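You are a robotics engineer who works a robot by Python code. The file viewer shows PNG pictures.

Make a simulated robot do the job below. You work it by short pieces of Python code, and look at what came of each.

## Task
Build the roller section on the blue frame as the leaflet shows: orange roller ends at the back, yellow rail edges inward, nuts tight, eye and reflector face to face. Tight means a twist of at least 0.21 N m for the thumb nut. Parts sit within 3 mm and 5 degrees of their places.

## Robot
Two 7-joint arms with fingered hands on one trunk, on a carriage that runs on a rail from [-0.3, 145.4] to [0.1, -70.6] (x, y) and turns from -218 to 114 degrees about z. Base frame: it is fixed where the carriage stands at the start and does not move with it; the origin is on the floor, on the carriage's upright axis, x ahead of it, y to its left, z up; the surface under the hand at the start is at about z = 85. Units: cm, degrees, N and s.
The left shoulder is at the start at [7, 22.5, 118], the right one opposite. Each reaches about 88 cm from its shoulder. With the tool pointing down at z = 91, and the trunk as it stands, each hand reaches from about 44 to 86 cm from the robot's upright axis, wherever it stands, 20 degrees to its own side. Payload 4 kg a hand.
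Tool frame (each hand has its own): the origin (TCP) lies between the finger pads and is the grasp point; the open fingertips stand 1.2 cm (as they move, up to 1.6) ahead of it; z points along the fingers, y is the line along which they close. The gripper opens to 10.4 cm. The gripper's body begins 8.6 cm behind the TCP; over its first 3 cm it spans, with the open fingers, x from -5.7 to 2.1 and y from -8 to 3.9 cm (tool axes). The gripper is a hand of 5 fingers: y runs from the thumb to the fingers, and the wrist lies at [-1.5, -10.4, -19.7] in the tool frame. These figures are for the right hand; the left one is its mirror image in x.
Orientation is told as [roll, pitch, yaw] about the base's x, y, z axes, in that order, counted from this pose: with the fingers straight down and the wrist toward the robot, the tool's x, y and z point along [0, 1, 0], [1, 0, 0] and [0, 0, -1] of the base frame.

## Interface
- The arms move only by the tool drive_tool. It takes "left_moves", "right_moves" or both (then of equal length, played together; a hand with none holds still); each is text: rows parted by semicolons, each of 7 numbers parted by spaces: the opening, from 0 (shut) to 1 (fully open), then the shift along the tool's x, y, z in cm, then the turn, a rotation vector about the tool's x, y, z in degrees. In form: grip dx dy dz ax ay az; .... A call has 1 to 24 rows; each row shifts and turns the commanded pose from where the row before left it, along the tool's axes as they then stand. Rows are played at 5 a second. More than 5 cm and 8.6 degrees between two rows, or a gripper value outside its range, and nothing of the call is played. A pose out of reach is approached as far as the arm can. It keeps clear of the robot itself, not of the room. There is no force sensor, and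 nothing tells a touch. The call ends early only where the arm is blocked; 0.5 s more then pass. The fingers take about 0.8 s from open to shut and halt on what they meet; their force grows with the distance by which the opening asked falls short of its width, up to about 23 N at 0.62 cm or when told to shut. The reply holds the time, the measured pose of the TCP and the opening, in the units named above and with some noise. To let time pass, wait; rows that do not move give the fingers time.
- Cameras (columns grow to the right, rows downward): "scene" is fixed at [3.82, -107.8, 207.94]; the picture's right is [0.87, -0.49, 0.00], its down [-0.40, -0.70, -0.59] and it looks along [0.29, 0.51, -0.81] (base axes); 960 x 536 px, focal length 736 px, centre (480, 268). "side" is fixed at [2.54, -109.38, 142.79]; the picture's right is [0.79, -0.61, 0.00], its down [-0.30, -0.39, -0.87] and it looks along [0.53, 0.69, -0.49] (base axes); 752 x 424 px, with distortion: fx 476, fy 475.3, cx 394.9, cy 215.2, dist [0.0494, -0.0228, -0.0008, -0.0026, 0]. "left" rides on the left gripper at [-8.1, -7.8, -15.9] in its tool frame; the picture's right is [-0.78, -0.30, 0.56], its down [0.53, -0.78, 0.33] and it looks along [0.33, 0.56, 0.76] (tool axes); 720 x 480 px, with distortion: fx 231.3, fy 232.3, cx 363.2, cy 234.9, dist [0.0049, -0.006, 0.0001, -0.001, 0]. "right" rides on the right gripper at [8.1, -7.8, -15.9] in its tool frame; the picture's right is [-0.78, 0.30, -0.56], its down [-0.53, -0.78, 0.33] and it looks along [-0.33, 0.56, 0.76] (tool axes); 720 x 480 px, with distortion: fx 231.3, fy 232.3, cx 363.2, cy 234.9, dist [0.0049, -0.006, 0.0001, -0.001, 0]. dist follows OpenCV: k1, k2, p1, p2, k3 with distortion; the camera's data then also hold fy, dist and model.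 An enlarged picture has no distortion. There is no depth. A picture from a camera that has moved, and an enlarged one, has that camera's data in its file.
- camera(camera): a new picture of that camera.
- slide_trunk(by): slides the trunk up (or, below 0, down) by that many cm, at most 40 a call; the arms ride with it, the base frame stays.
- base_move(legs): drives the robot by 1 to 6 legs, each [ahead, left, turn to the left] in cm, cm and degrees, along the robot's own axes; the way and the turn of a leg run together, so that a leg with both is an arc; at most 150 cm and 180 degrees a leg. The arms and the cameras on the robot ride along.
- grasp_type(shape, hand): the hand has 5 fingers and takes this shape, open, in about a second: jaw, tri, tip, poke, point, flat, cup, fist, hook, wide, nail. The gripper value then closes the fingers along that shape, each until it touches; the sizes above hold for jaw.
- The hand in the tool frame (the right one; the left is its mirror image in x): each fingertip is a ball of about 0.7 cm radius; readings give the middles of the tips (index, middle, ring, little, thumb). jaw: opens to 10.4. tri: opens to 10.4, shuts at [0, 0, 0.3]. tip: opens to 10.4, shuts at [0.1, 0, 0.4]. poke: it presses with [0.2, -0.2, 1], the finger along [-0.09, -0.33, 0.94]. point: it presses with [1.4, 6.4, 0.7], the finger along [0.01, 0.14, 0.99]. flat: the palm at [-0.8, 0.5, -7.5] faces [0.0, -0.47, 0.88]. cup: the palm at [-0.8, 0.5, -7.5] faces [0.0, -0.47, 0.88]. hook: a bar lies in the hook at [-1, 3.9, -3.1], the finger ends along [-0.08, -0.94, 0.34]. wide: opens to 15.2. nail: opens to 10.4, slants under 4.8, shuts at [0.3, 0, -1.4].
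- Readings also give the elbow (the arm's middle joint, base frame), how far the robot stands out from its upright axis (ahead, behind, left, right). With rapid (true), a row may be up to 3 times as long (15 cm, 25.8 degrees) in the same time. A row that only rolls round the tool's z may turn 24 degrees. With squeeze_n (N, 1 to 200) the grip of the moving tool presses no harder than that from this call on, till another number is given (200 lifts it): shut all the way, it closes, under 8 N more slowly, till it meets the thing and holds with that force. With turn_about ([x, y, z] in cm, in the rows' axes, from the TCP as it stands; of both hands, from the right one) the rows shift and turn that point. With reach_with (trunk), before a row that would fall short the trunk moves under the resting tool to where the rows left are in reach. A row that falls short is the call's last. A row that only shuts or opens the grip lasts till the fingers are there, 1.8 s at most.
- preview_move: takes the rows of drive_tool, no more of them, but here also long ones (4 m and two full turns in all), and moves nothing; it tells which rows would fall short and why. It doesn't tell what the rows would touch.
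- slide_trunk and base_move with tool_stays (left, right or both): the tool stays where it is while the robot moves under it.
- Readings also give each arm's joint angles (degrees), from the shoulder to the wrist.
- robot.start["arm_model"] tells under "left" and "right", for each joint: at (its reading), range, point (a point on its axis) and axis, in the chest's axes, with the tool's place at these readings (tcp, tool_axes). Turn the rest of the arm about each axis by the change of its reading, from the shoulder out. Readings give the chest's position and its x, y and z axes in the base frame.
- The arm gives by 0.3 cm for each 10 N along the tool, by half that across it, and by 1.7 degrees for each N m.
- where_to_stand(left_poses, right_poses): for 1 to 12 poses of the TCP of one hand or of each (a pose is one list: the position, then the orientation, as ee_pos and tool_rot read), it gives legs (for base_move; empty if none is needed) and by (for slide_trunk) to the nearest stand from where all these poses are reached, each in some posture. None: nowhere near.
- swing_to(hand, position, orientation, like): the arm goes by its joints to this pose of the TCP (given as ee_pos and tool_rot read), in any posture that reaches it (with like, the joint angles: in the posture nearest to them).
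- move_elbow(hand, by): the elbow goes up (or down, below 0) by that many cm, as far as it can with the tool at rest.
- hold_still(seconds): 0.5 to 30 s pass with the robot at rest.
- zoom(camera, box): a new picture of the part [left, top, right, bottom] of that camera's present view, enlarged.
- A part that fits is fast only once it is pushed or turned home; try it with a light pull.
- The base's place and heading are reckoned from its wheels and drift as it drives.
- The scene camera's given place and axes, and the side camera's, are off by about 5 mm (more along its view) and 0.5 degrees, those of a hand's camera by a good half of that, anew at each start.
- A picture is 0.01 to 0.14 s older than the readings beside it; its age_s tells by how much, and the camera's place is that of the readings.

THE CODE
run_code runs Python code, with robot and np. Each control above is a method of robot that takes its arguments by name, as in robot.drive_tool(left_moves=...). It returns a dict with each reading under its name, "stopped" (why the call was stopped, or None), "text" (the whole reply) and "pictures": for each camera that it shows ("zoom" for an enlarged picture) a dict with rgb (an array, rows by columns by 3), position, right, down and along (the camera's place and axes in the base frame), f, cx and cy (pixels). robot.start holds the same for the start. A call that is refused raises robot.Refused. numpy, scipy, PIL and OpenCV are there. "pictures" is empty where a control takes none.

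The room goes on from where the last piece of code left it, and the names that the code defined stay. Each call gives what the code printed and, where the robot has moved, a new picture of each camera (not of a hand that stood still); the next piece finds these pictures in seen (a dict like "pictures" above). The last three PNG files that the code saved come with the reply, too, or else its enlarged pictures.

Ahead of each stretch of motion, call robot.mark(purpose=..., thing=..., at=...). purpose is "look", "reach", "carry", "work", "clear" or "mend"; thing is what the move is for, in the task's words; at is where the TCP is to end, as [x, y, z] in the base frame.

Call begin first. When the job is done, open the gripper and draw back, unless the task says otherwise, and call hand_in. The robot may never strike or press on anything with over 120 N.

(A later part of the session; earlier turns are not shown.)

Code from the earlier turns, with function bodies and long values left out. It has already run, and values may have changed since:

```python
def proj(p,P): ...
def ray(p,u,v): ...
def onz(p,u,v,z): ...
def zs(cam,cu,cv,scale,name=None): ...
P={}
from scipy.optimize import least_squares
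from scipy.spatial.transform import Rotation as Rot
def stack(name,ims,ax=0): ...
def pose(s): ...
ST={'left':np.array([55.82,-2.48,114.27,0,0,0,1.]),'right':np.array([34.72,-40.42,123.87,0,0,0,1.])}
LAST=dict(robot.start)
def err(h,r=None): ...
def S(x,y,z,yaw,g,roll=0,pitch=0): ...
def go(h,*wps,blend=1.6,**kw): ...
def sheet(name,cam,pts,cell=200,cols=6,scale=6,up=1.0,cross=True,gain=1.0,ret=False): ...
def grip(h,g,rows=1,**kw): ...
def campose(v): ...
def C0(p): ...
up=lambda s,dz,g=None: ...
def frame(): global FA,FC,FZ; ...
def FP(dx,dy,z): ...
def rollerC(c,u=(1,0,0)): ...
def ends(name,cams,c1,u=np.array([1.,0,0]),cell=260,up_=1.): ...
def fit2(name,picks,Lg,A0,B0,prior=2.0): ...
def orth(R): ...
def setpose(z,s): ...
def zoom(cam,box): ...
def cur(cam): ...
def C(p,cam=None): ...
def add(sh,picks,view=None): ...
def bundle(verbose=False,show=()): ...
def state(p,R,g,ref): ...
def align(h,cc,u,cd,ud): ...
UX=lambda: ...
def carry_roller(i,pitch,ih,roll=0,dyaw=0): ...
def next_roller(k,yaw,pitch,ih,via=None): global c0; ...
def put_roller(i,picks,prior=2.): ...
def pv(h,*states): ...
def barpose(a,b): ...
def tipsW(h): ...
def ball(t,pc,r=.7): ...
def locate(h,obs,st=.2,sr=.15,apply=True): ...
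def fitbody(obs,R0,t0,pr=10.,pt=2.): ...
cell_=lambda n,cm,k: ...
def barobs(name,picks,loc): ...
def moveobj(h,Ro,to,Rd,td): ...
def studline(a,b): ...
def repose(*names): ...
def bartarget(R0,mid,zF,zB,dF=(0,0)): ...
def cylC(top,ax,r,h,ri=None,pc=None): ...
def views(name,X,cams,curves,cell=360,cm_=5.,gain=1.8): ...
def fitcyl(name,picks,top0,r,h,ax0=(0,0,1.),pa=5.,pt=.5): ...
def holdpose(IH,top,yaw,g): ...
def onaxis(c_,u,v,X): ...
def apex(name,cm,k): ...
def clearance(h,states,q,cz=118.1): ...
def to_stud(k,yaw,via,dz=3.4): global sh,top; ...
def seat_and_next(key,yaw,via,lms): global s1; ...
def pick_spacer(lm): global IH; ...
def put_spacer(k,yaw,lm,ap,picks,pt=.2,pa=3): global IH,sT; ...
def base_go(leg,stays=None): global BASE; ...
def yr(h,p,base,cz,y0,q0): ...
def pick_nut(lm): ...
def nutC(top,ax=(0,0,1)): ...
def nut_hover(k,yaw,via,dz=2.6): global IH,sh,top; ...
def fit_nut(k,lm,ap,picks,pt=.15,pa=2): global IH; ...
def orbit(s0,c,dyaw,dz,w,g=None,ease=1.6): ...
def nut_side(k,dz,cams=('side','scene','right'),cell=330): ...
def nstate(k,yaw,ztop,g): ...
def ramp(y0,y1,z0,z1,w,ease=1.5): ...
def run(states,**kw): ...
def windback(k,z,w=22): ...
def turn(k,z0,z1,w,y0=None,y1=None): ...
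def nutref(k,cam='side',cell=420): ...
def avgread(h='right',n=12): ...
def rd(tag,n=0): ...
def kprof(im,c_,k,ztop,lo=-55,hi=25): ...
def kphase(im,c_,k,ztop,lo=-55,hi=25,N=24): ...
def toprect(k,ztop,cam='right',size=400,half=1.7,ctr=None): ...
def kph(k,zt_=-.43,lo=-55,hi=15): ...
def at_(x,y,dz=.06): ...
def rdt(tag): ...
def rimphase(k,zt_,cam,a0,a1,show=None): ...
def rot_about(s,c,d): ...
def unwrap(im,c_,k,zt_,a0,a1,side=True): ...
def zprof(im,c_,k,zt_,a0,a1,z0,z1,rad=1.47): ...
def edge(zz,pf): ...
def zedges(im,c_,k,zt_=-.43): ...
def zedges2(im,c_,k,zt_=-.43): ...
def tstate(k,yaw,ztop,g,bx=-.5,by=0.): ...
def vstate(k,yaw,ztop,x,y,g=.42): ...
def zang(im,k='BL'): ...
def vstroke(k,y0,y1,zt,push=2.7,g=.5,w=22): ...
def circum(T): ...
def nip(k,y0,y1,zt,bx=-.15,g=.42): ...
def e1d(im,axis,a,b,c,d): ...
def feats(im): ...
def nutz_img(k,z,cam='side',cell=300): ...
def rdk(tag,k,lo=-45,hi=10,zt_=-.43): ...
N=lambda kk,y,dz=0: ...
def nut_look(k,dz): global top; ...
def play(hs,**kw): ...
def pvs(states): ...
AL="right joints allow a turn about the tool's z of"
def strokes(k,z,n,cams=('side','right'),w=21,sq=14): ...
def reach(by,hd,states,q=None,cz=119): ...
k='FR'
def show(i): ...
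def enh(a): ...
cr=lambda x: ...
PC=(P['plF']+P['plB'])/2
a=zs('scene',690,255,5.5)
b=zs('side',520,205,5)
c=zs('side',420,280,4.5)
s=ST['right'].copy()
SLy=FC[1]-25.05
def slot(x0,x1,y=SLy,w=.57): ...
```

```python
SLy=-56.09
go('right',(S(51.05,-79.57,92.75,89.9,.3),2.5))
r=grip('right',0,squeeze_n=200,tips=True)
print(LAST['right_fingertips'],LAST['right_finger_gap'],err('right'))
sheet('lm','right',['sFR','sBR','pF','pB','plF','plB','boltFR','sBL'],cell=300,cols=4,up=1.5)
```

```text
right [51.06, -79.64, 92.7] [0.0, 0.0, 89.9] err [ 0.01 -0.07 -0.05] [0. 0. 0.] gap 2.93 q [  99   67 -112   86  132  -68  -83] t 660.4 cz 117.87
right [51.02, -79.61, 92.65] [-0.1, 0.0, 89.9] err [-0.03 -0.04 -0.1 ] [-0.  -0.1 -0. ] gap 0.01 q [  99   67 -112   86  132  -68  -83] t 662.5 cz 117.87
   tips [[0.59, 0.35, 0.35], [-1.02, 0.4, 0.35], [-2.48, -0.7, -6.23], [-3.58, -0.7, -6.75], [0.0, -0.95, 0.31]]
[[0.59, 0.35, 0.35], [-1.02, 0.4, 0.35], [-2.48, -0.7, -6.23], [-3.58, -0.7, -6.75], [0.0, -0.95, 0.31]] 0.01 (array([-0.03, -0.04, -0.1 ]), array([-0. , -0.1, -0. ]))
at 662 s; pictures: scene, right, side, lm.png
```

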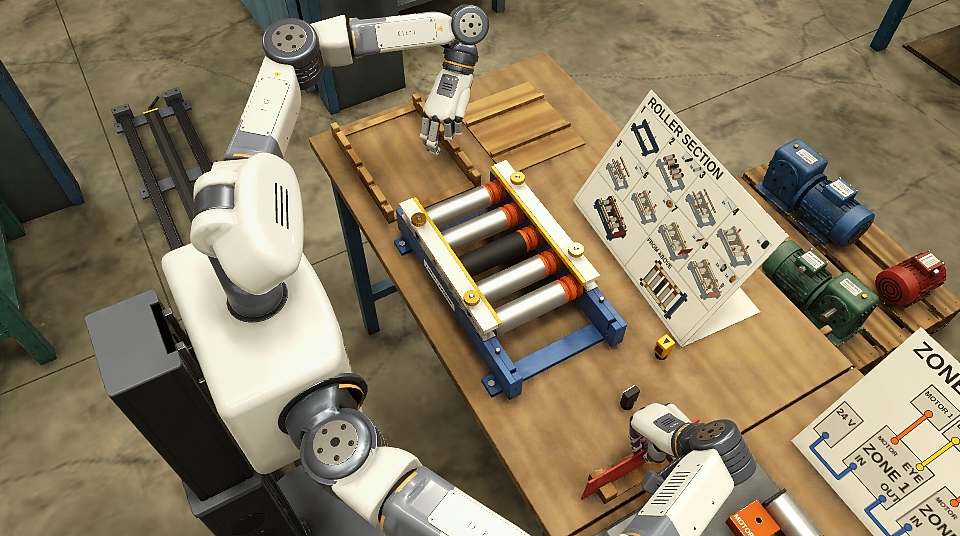

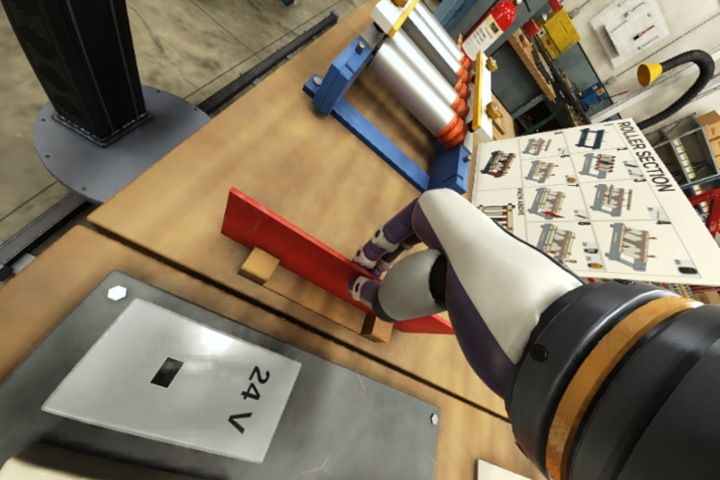

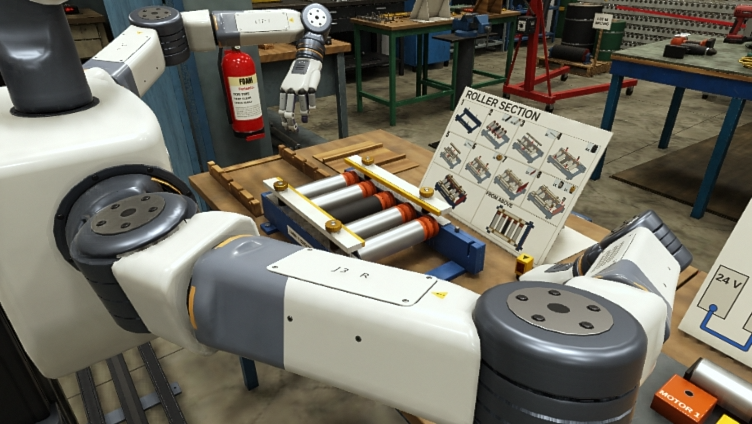

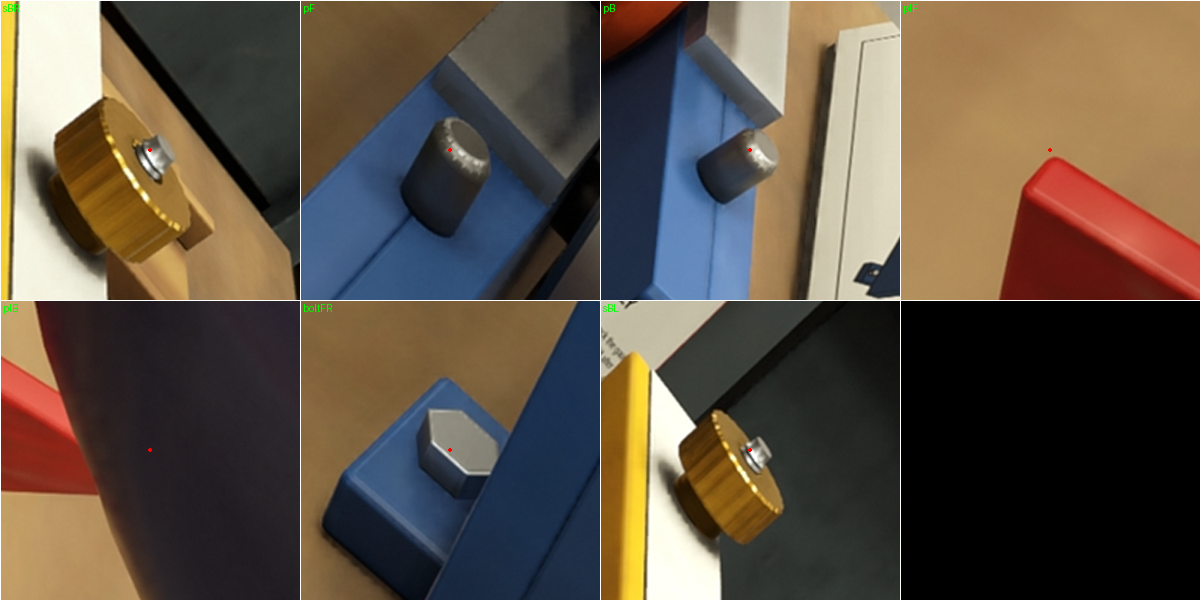

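```python
x=locate('right',[('lm',{'sBR':(166,148),'pF':(463,137),'pB':(762,147),'boltFR':(464,441),'sBL':(765,447)})],st=.15,sr=.25)
print(ST['right'])
robot.mark(purpose='carry',thing='red end plate',at=[51.03,-55.85,96.6])
s=ST['right'].copy()
go('right',(up(s,3),1.5),(up(s,5.5),3))
print(LAST['right_fingertips'])
```

```text
locate right [ 0.   -0.04 -0.14 -0.14 -0.07  0.19] res [-1. -1.  2.  2.  1.  0. -2. -1.  0.  0.]
[ 51.054 -79.606  92.613  -0.074   0.14   90.094   0.   ]
right [51.14, -79.65, 98.32] [0.0, 0.0, 89.9] err [ 0.09 -0.04  0.21] [ 0.1  0.1 -0.2] gap 0.01 q [ 104   68 -109   87  132  -74  -79] t 664.2 cz 118.41
[[1.22, 0.26, 0.23], [-1.07, 0.57, 0.42], [-2.54, -0.44, -6.56], [-3.74, -0.54, -7.02], [0.0, -0.95, 0.31]]
at 664 s; pictures: scene, right, side
```

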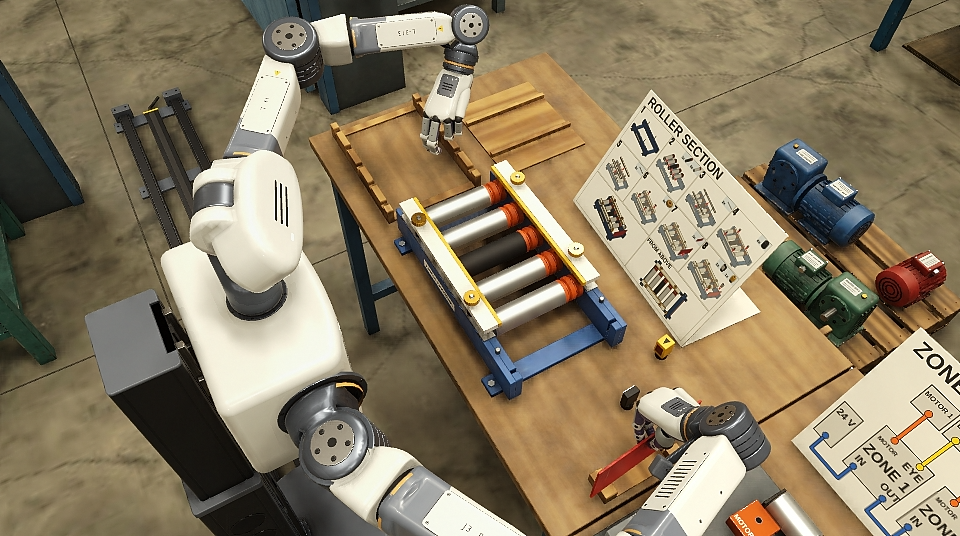

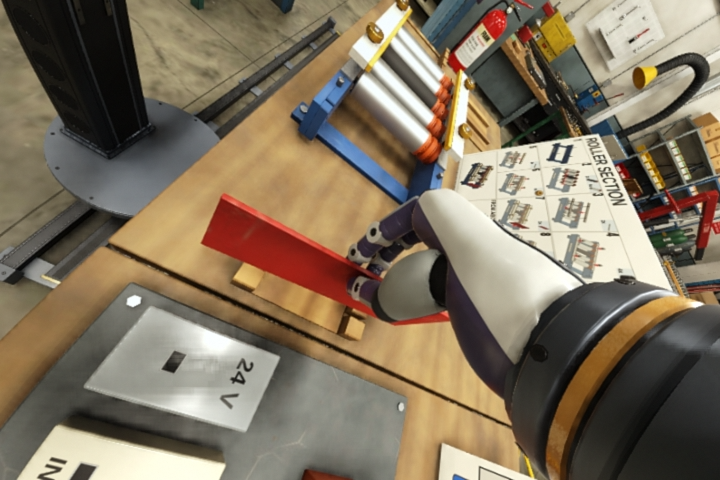

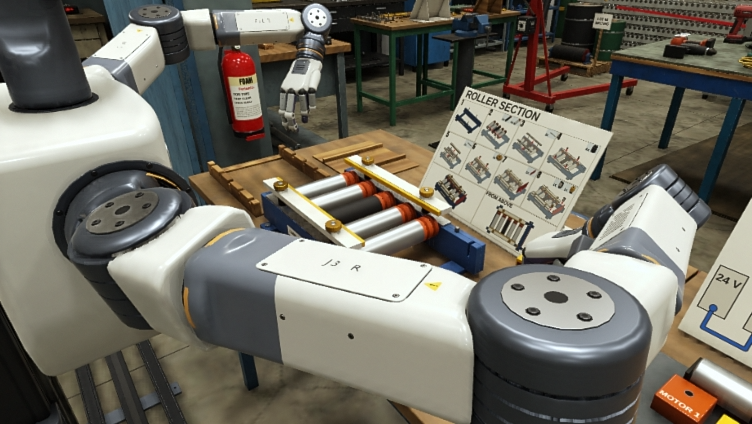

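```python
a=zs('right',215,220,6); b=zs('right',410,315,6); c=zs('scene',645,450,6)
ZZ=dict(a=a,b=b,c=c)
stack('z1',[a['rgb'],b['rgb']],1); stack('z2',[c['rgb']],1)
```

```text
at 664 s; pictures: z1.png, z2.png
```

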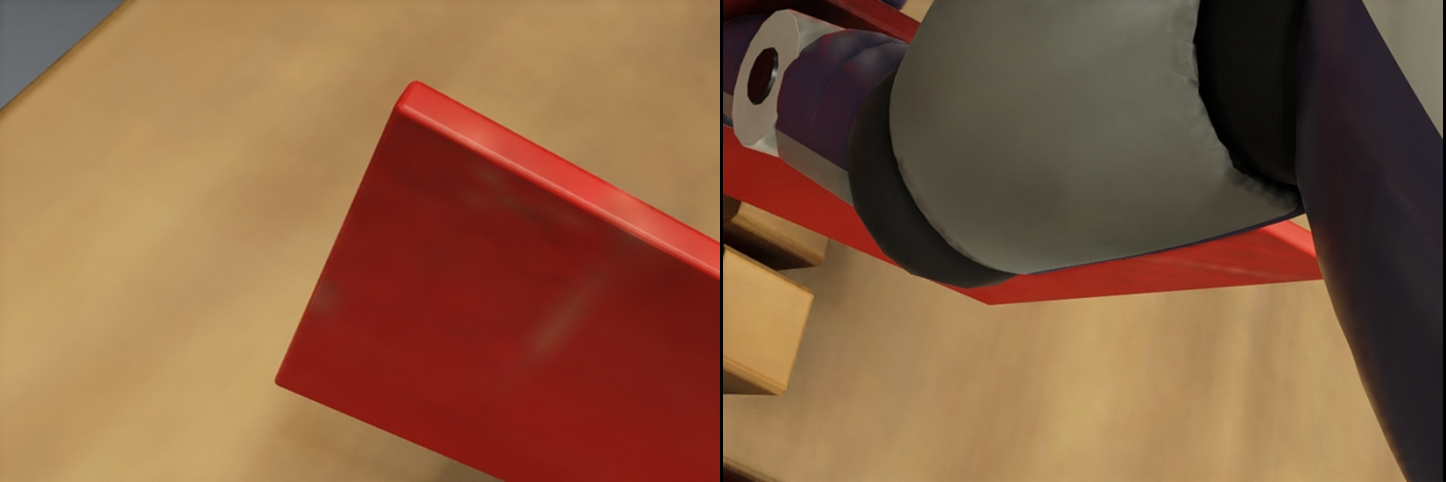

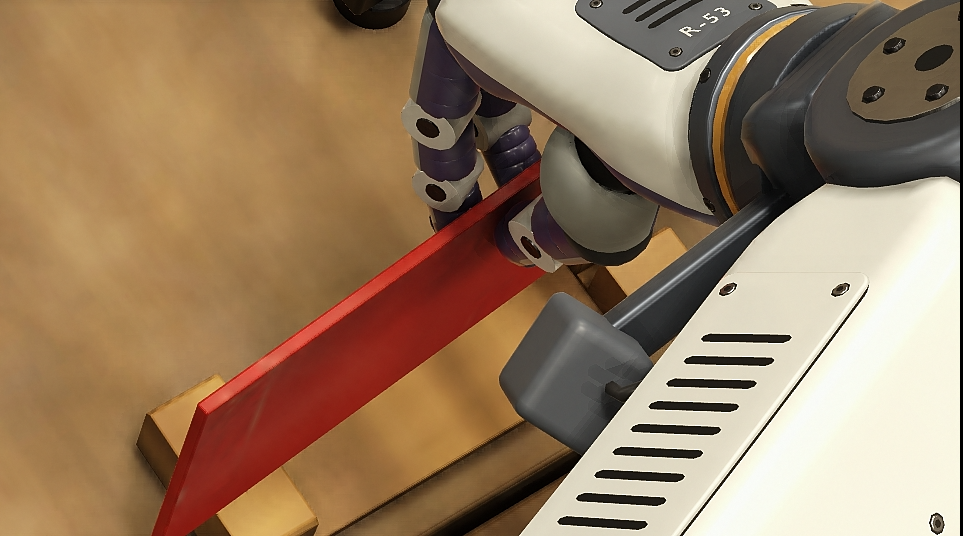

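```python
HELD='right'
LX,LZ,LT=11.25,4.2,.2
PL=dict(FT=[-LX,-LT,LZ],FTf=[-LX,LT,LZ],FB=[-LX,-LT,-LZ],FBf=[-LX,LT,-LZ],BB=[LX,-LT,-LZ],BT=[LX,-LT,LZ],BTf=[LX,LT,LZ],BBf=[LX,LT,-LZ])
def fitplate(pts,lines,R0,t0,pr=15.,pt=2.):
    Lp=[(C(c_),np.array(PL[n],float),np.array([u,v],float)) for c_,n,u,v in pts]
    Ll=[(C(c_),np.array(PL[n1],float),np.array(PL[n2],float),np.array([u,v],float)) for c_,n1,n2,u,v in lines]
    def mk(x): return Rot.from_rotvec(np.radians(x[3:])).as_matrix()@R0,t0+x[:3]
    sg=lambda c_,X:np.hypot(1.2,(.02 if c_['cam']==HELD else .06)*c_['f']/np.linalg.norm(t0+R0@X-c_['position']))
    def res(x,raw=False):
        R,t=mk(x); r=[];w=[]
        for c_,X,uv in Lp: r+=list(proj(c_,R@X+t)-uv); w+=[sg(c_,X)]*2
        for c_,A,B,uv in Ll:
            a,b=proj(c_,R@A+t),proj(c_,R@B+t); d=(b-a)/np.linalg.norm(b-a); r.append(d[0]*(uv-a)[1]-d[1]*(uv-a)[0]); w.append(sg(c_,(A+B)/2))
        r=np.array(r); return r if raw else np.concatenate([r/np.array(w),x[:3]/pt,x[3:]/pr])
    s=least_squares(res,np.zeros(6)); sd=np.sqrt(np.diag(np.linalg.inv(s.jac.T@s.jac)))
    R,t=mk(s.x); print('plate t',t.round(2),'rot',np.degrees(Rot.from_matrix(R).as_rotvec()).round(2),'sd',sd.round(2),'res',res(s.x,True).round(0)); return R,t
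Rp,tp=fitplate([(a,'FT',398,105),(a,'FTf',415,79),(a,'FB',274,382),(b,'BB',267,305),(c,'FT',207,413),(c,'FTf',198,404)],
 [(a,'FT','BT',720,277),(a,'FB','BB',500,482),(b,'BB','BT',602,279),(b,'FB','BB',0,195),(b,'FTf','BTf',586,232),(c,'FB','BB',540,275),(c,'FB','BB',190,530),(c,'FTf','BTf',430,236)],np.eye(3),np.array([51.05,-79.8,95.4]))
p_,R_=pose(ST['right']); print('tips in plate frame',[(Rp.T@(p_+R_@np.array(t)-tp)).round(2) for t in np.array(LAST['right_fingertips'])[[0,1,4]]])
sd_=moveobj('right',Rp,tp,np.eye(3),[51.03,SLy,97.4]); print(sd_)
```

```text
plate t [ 50.81 -80.04  95.48] rot [-2.79  4.29  6.37] sd [0.01 0.01 0.04 0.12 0.12 0.07] res [-3.  3.  2. -2. -0.  3. -2.  1.  1. -3. -1. -6. -1.  2. -1.  1.  2.  2.  2.  3.]
tips in plate frame [array([-1.08,  0.69,  2.35]), array([1.24, 0.75, 2.35]), array([ 0.01, -0.64,  2.3 ])]
[ 51.114 -55.8   100.059  -4.203  -2.873  83.813   0.   ]
at 664 s; pictures: none, as the robot has not moved
```

```python
hv=moveobj('right',Rp,tp,np.eye(3),[51.03,SLy,97.7])
m1=ST['right']+(hv-ST['right'])*.25; m1[2]=101.2; m1[3:6]=ST['right'][3:6]+(hv-ST['right'])[3:6]*.5
m2=hv.copy(); m2[1]-=3; m2[2]=101.2
IHp=(R_.T@Rp,R_.T@(tp-p_))
go('right',(m1,3),(m2,3.5),(hv,2))
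print(LAST['right_fingertips'])
def platenow():
    p,R=pose(ST['right']); return R@IHp[0],p+R@IHp[1]
sheet('lm','right',['sFR','sBR','pF','pB','boltFR','sBL','sFL'],cell=300,cols=4,up=1.5)
```

```text
right [51.36, -55.74, 100.61] [-3.9, -3.0, 83.5] err [0.25 0.06 0.25] [ 0.2  0.3 -0.3] gap 0.01 q [ 109   48 -112  106  123  -44  -42] t 666.5 cz 118.03
[[0.95, 0.44, 0.46], [-1.07, 0.57, 0.42], [-2.54, -0.44, -6.56], [-3.74, -0.54, -7.02], [-0.02, -0.81, 0.21]]
at 667 s; pictures: scene, right, side, lm.png
```

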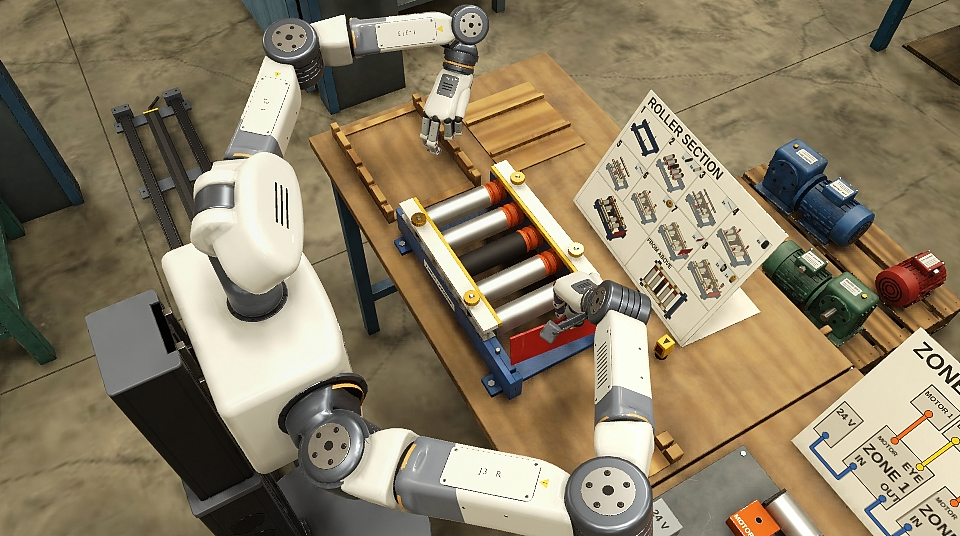

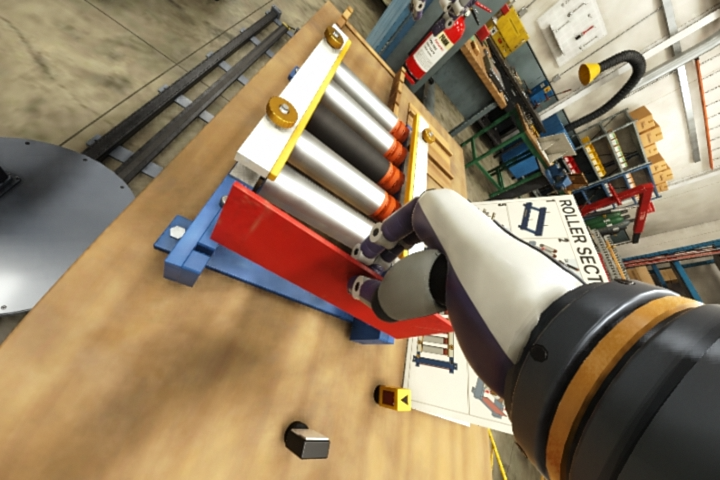

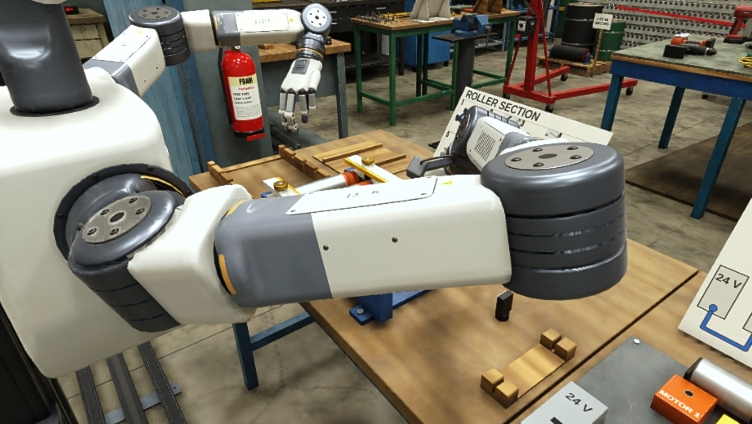

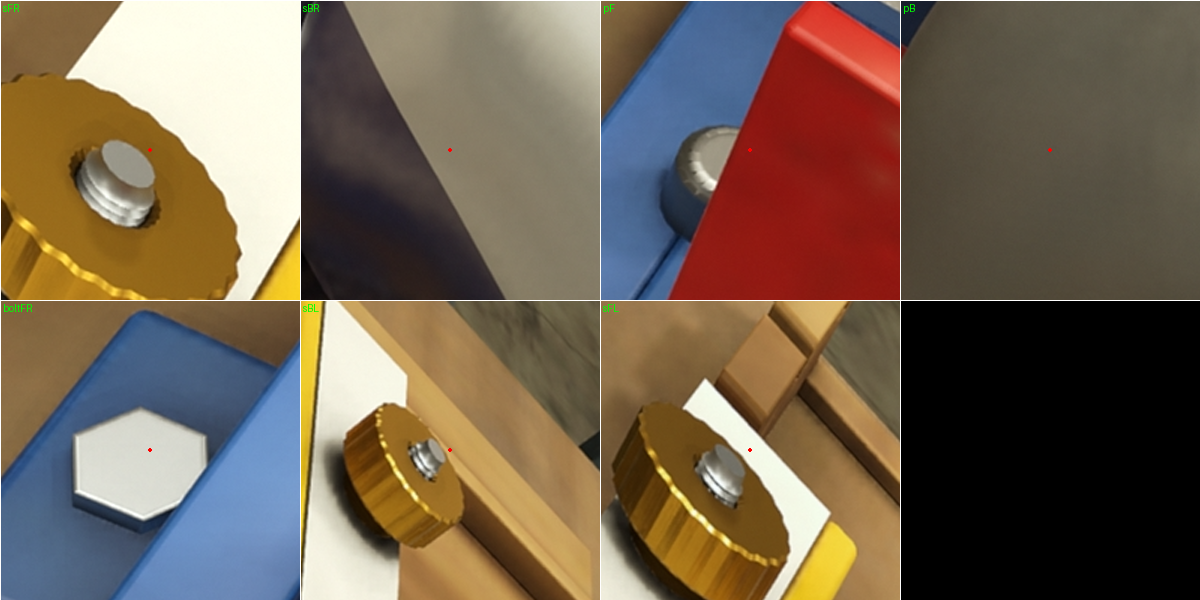

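```python
x=locate('right',[('lm',{'sFR':(127,164),'pF':(726,164),'boltFR':(140,464),'sBL':(436,452),'sFL':(729,459)})],st=.3,sr=.35)
print(ST['right'])
a=zs('right',220,215,6); b=zs('right',405,322,6); c=zs('scene',560,345,6)
stack('z1',[a['rgb'],b['rgb']],1); stack('z2',[c['rgb']],1)
```

```text
locate right [ 0.11  0.06  0.25  0.02  0.23 -0.14] res [-2.  1.  4.  0. -3. -1.  0. -1.  0.  0.]
[ 51.225 -55.744 100.607  -3.967  -2.87   83.66    0.   ]
at 667 s; pictures: z1.png, z2.png
```

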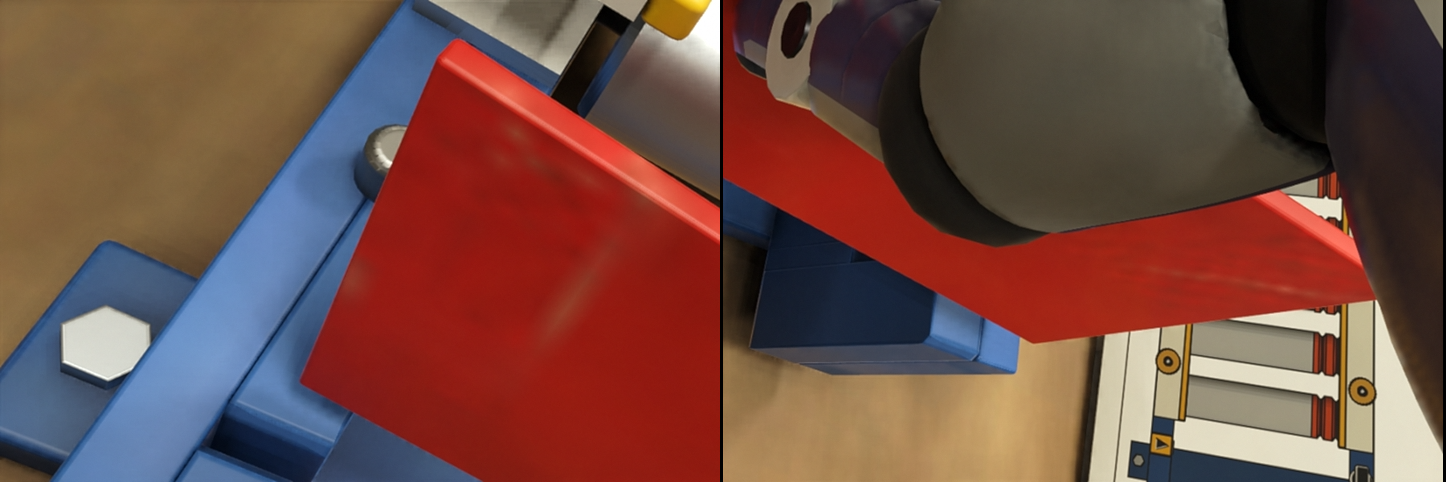

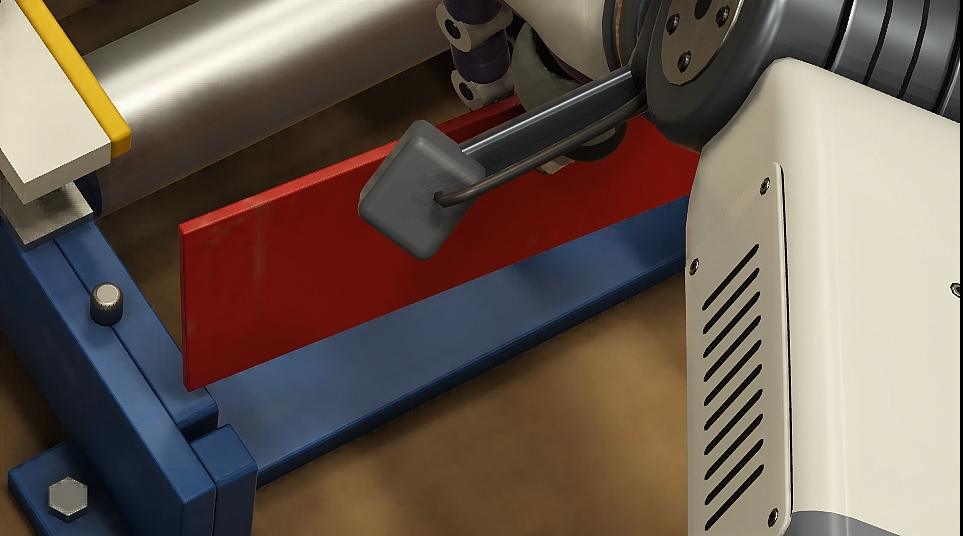

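```python
R0,t0=platenow()
Rp,tp=fitplate([(a,'FT',440,61),(a,'FTf',457,37),(a,'FB',300,382),(b,'BB',1031-723,343),(c,'FT',184,234),(c,'FTf',178,225),(c,'FB',188,392)],
 [(a,'FT','BT',720,240),(a,'FB','BB',481,482),(b,'BB','BT',1375-723,299),(b,'FB','BB',0,179),(b,'FTf','BTf',1285-723,193),(c,'FB','BB',690,195),(c,'FTf','BTf',395,142)],R0,t0)
p_,R_=pose(ST['right']); print('tips in plate frame',[(Rp.T@(p_+R_@np.array(t)-tp)).round(2) for t in np.array(LAST['right_fingertips'])[[0,1,4]]])
print({n:(Rp@np.array(PL[n])+tp).round(2) for n in ['FB','BB','FT','BT']})
print(proj(C(c),P['pF']))
```

```text
plate t [ 51.29 -56.08  97.86] rot [-3.65 -1.71 -6.31] sd [0.01 0.02 0.04 0.14 0.13 0.1 ] res [-3. -1.  3. -0. -0.  2. -1.  1. -0. -2. -0. -3.  1. -2. -3.  1.  0.  0. -0.  3.  4.]
tips in plate frame [array([-0.94,  0.65,  2.32]), array([1.08, 0.76, 2.44]), array([ 0.02, -0.63,  2.46])]
{'FB': array([ 40.2 , -55.32,  93.31]), 'BB': array([ 62.55, -57.77,  94.06]), 'FT': array([ 39.98, -54.78, 101.69]), 'BT': array([ 62.33, -57.23, 102.44])}
[106.708 293.598]
at 667 s; pictures: none, as the robot has not moved
```

```python
IHp=(R_.T@Rp,R_.T@(tp-p_))
hv=moveobj('right',Rp,tp,np.eye(3),[51.03,SLy,97.25]); print(hv)
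go('right',(hv,1,2.2))
print(LAST['right_fingertips'])
def platelook():
    global a,b,c
    R0,t0=platenow(); pr=C(cur('right'))
    a=zs('right',*(proj(pr,R0@PL['FB']+t0)+[5,-18]),6); b=zs('right',*(proj(pr,R0@PL['BB']+t0)+[0,0]),6); c=zs('scene',560,345,6)
    stack('z1',[a['rgb'],b['rgb']],1); stack('z2',[c['rgb']],1)
    for nm,z in zip('abc',(a,b,c)): print(nm,{n:proj(C(z),R0@PL[n]+t0).round() for n in ['FT','FTf','FB','BB']})
sheet('lm','right',['sFR','pF','boltFR','sBL','sFL'],cell=240,cols=5,up=1.2)
platelook()
```

```text
[ 51.021 -55.938 100.01   -2.047  -6.417  89.817   0.   ]
right [51.17, -55.9, 100.01] [-1.8, -6.7, 89.7] err [0.15 0.04 0.  ] [ 0.3  0.2 -0.1] gap 0.01 q [ 103   49 -107  102  130  -49  -54] t 668.0 cz 118.03
[[0.95, 0.44, 0.46], [-1.07, 0.57, 0.42], [-2.54, -0.44, -6.56], [-3.74, -0.54, -7.02], [-0.02, -0.81, 0.21]]
a {'FT': array([468.,  26.]), 'FTf': array([490.,   2.]), 'FB': array([331., 349.]), 'BB': array([1449.,  950.])}
b {'FT': array([-619., -681.]), 'FTf': array([-596., -704.]), 'FB': array([-755., -358.]), 'BB': array([360., 241.])}
c {'FT': array([205., 280.]), 'FTf': array([197., 269.]), 'FB': array([194., 425.]), 'BB': array([815., 112.])}
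at 668 s; pictures: scene, right, side, lm.png, z1.png, z2.png
```

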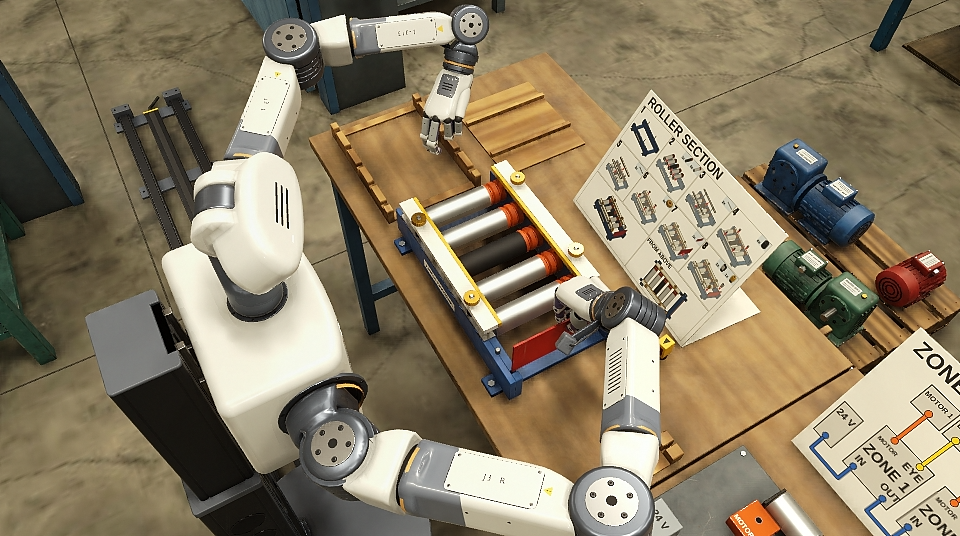

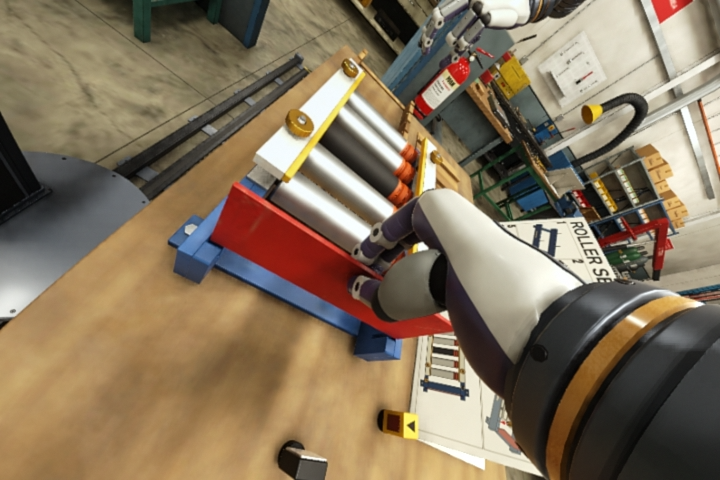

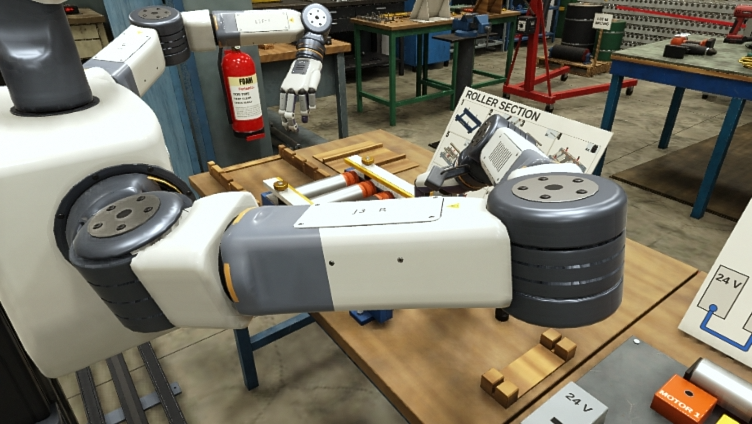

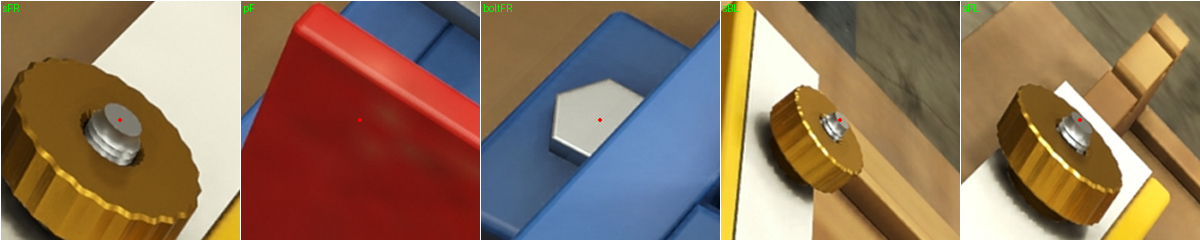

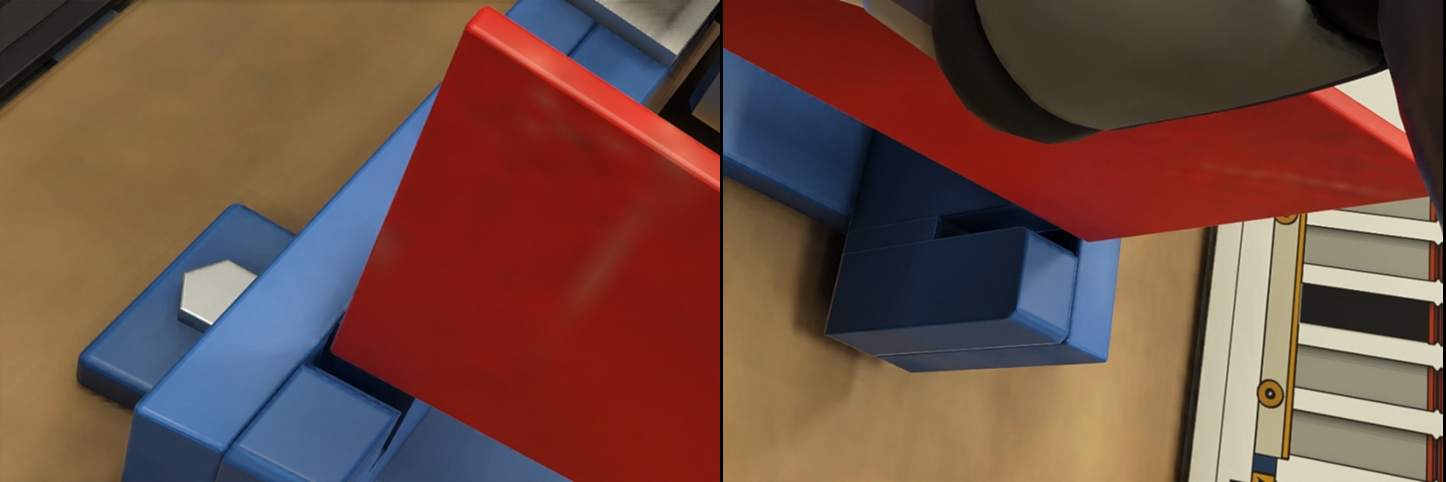

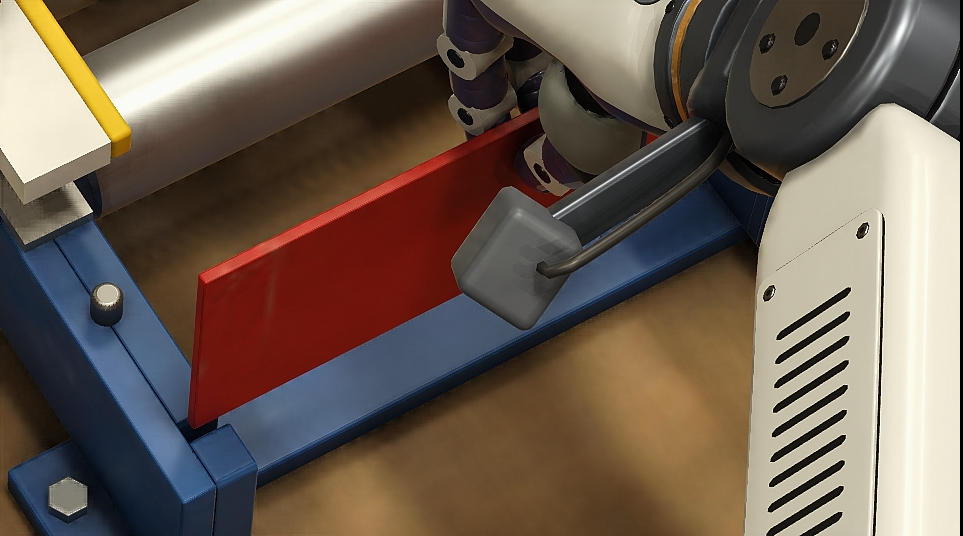

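```python
x=locate('right',[('lm',{'sFR':(122,120),'sBL':(841,121),'sFL':(1080,121)})],st=.1,sr=.15,apply=False)
R0,t0=platenow()
Rp,tp=fitplate([(a,'FT',468,27),(a,'FTf',486,5),(a,'FB',330,353),(b,'BB',1087-723,241),(c,'FT',204,283),(c,'FTf',198,274),(c,'FB',194,429)],
 [(a,'FT','BT',720,187),(a,'FB','BB',571,482),(b,'BB','BT',1432-723,198),(b,'FB','BB',0,47),(b,'FTf','BTf',1333-723,86),(c,'FB','BB',461,293),(c,'FTf','BTf',465,141)],R0,t0)
print({n:(Rp@np.array(PL[n])+tp).round(2) for n in ['FB','BB','FT','BT']})
print('near block front',onz(C(a),305,364,FZ).round(2),onz(C(a),400,412,FZ).round(2),'back',onz(C(b),1027-723,227,FZ).round(2),onz(C(b),1078-723,256,FZ).round(2))
print('scene near block',onz(C(c),191,443,FZ).round(2),onz(C(c),231,425,FZ).round(2))
drop=lambda n:[[*(Rp@np.array(PL[n])+tp)[:2],z_] for z_ in np.arange(FZ,FZ+.6,.1)]
views('v1',[40.3,SLy,FZ],['right','scene'],[drop('FB'),drop('FBf')],cell=420,cm_=3.5,gain=2.2)
views('v2',[61.8,SLy,FZ],['right'],[drop('BB'),drop('BBf')],cell=420,cm_=3.5,gain=2.2)
```

```text
locate right [-0.02  0.   -0.02  0.04  0.01  0.01] res [-1.  0. -0. -0.  1. -0.]
plate t [ 51.04 -56.13  97.31] rot [-0.06 -0.18  0.09] sd [0.01 0.02 0.04 0.14 0.13 0.1 ] res [-3.  1.  2. -1. -0. -1. -0.  1.  2. -2.  1. -4.  2. -3. -3.  1.  1. -1.  1.  2.  2.]
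{'FB': array([ 39.81, -56.35,  93.07]), 'BB': array([ 62.31, -56.32,  93.14]), 'FT': array([ 39.78, -56.34, 101.47]), 'BT': array([ 62.28, -56.31, 101.54])}
near block front [ 39.6  -56.43  92.5 ] [ 40.96 -56.4   92.5 ] back [ 61.25 -56.35  92.5 ] [ 62.71 -56.38  92.5 ]
scene near block [ 39.58 -56.51  92.5 ] [ 40.93 -56.58  92.5 ]
at 668 s; pictures: v1.png, v2.png
```

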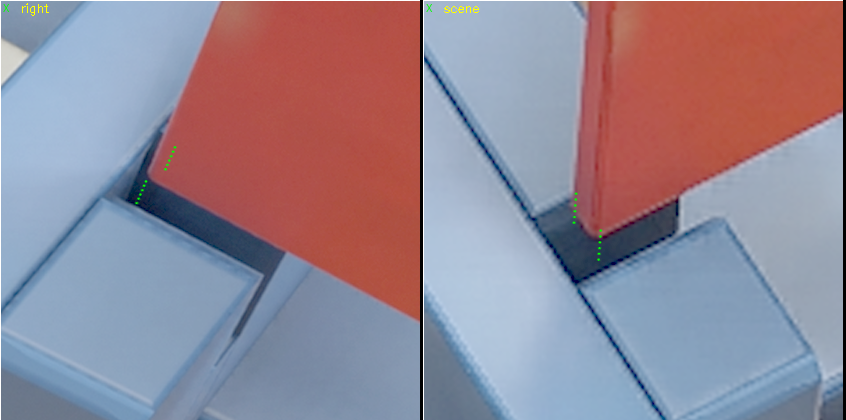

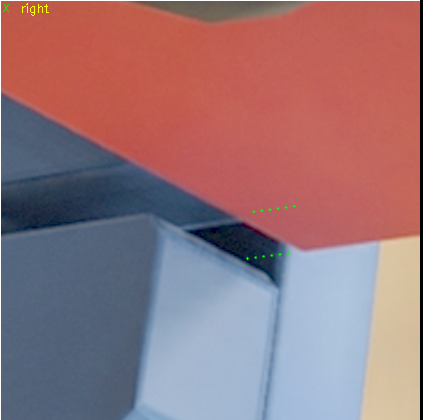

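```python
o,d=ray(C(b),935-723,240); print('slot floor',(o+d*(61.15-o[0])/d[0]).round(2))
IHp=(pose(ST['right'])[1].T@Rp,pose(ST['right'])[1].T@(tp-pose(ST['right'])[0]))
s=ST['right'].copy(); s[0]+=.01; s[1]+=.05
go('right',(up(s,-.2),.4),(up(s,-1.7),.5))
print(LAST['right_fingertips'])
platelook()
```

```text
slot floor [ 61.15 -56.39  89.74]
right [51.05, -55.78, 99.49] [-2.5, -7.0, 89.6] err [0.02 0.11 1.18] [ 0.6 -0.5 -0.3] gap 0.01 q [ 102   49 -107  102  129  -48  -54] t 669.6 cz 117.94
[[0.66, 0.47, 0.32], [-0.97, 0.42, 0.3], [-2.54, -0.44, -6.56], [-3.74, -0.54, -7.02], [-0.07, -0.87, 0.11]]
a {'FT': array([466.,  24.]), 'FTf': array([489.,   0.]), 'FB': array([331., 349.]), 'BB': array([1454.,  948.])}
b {'FT': array([-624., -679.]), 'FTf': array([-602., -703.]), 'FB': array([-759., -356.]), 'BB': array([360., 241.])}
c {'FT': array([203., 310.]), 'FTf': array([196., 300.]), 'FB': array([193., 452.]), 'BB': array([808., 139.])}
at 670 s; pictures: scene, right, side, z1.png, z2.png
```

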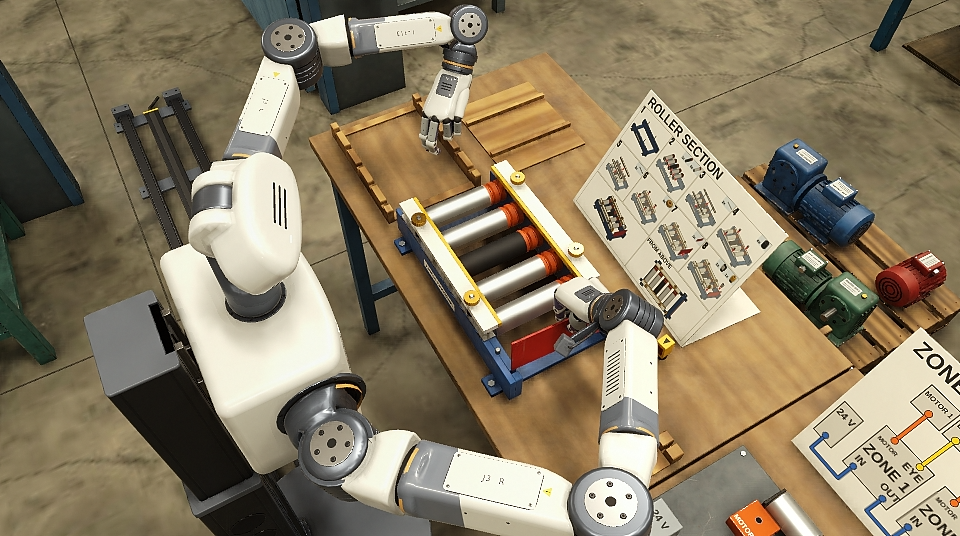

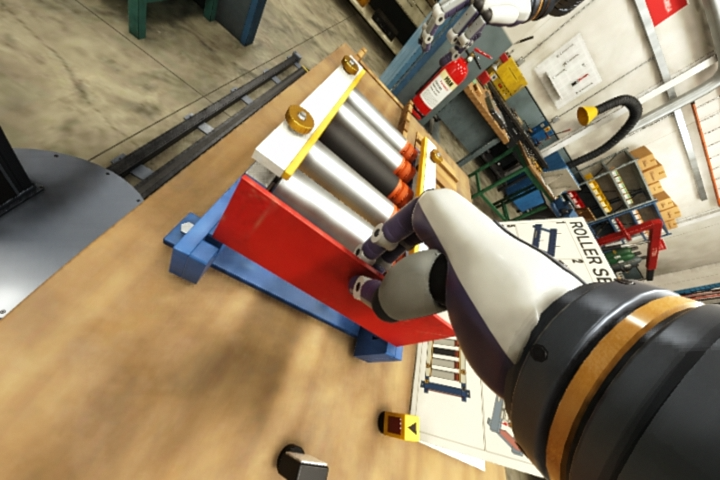

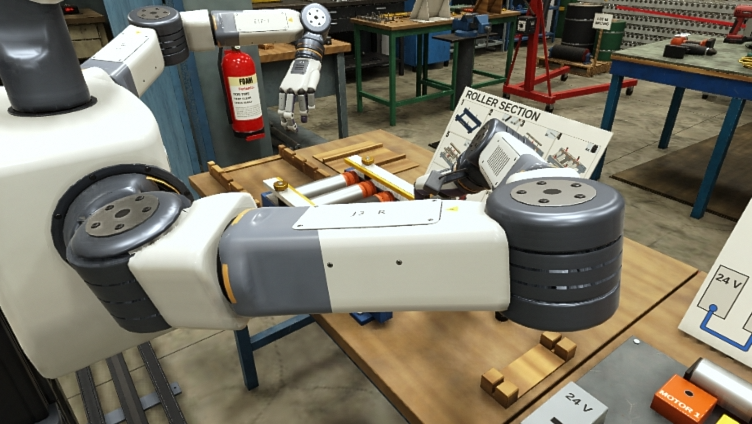

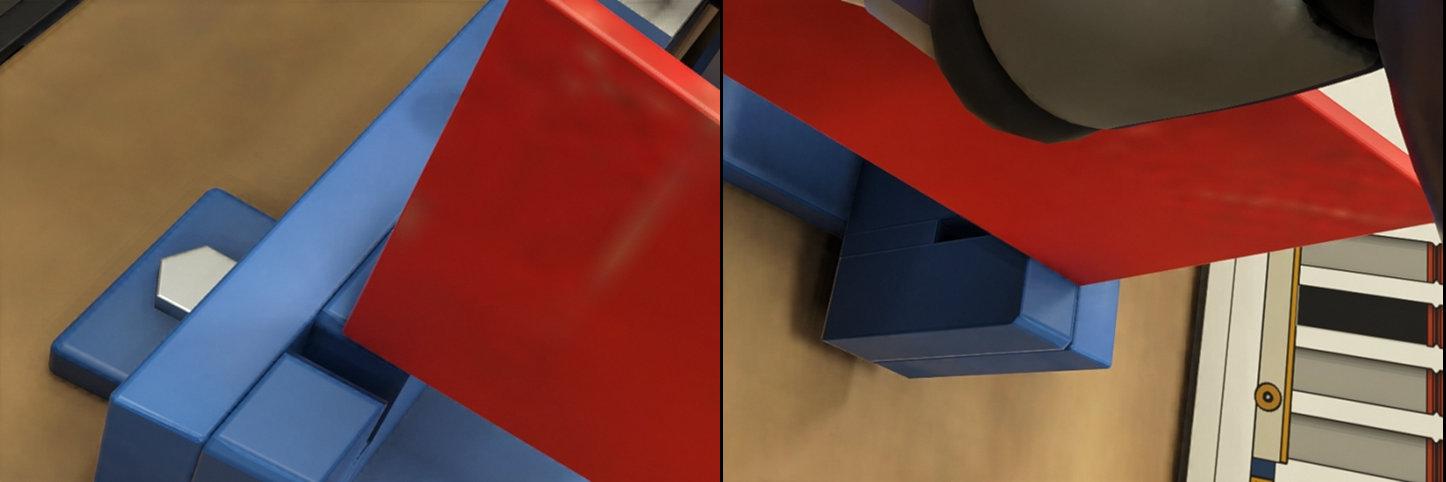

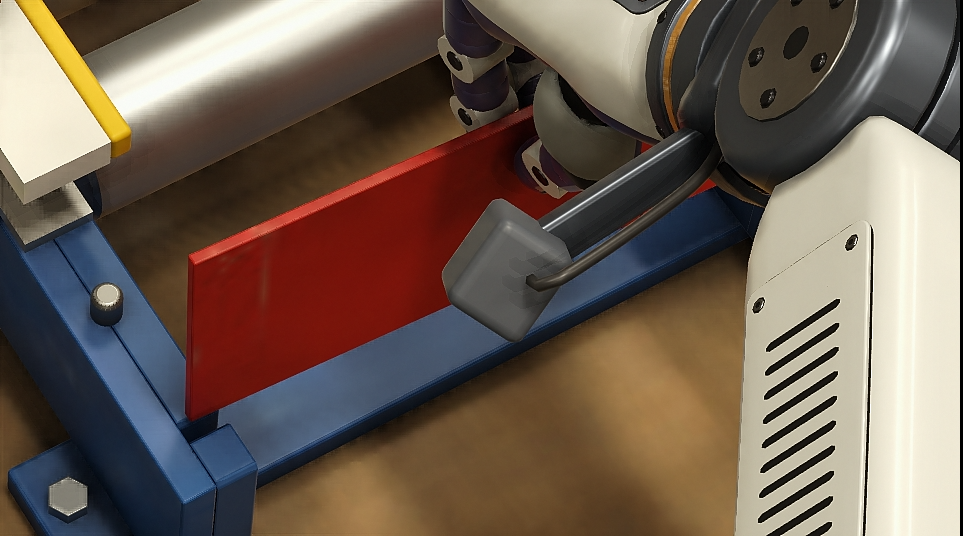

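```python
cmd=ST['right'].copy()
e1,e2=err('right'); p,R=pose(cmd)
tru=state(p+e1-[.12,.03,0],Rot.from_rotvec(np.radians(e2-[.3,.2,-.1])).as_matrix()@R,0,cmd); ST['right']=tru.copy()
sheet('lm','right',['sFR','sBL','sFL','boltFR'],cell=240,cols=5,up=1.2)
print(tru)
```

```text
[ 50.93  -55.81   99.49   -2.703  -6.7    89.722   0.   ]
at 670 s; pictures: lm.png
```

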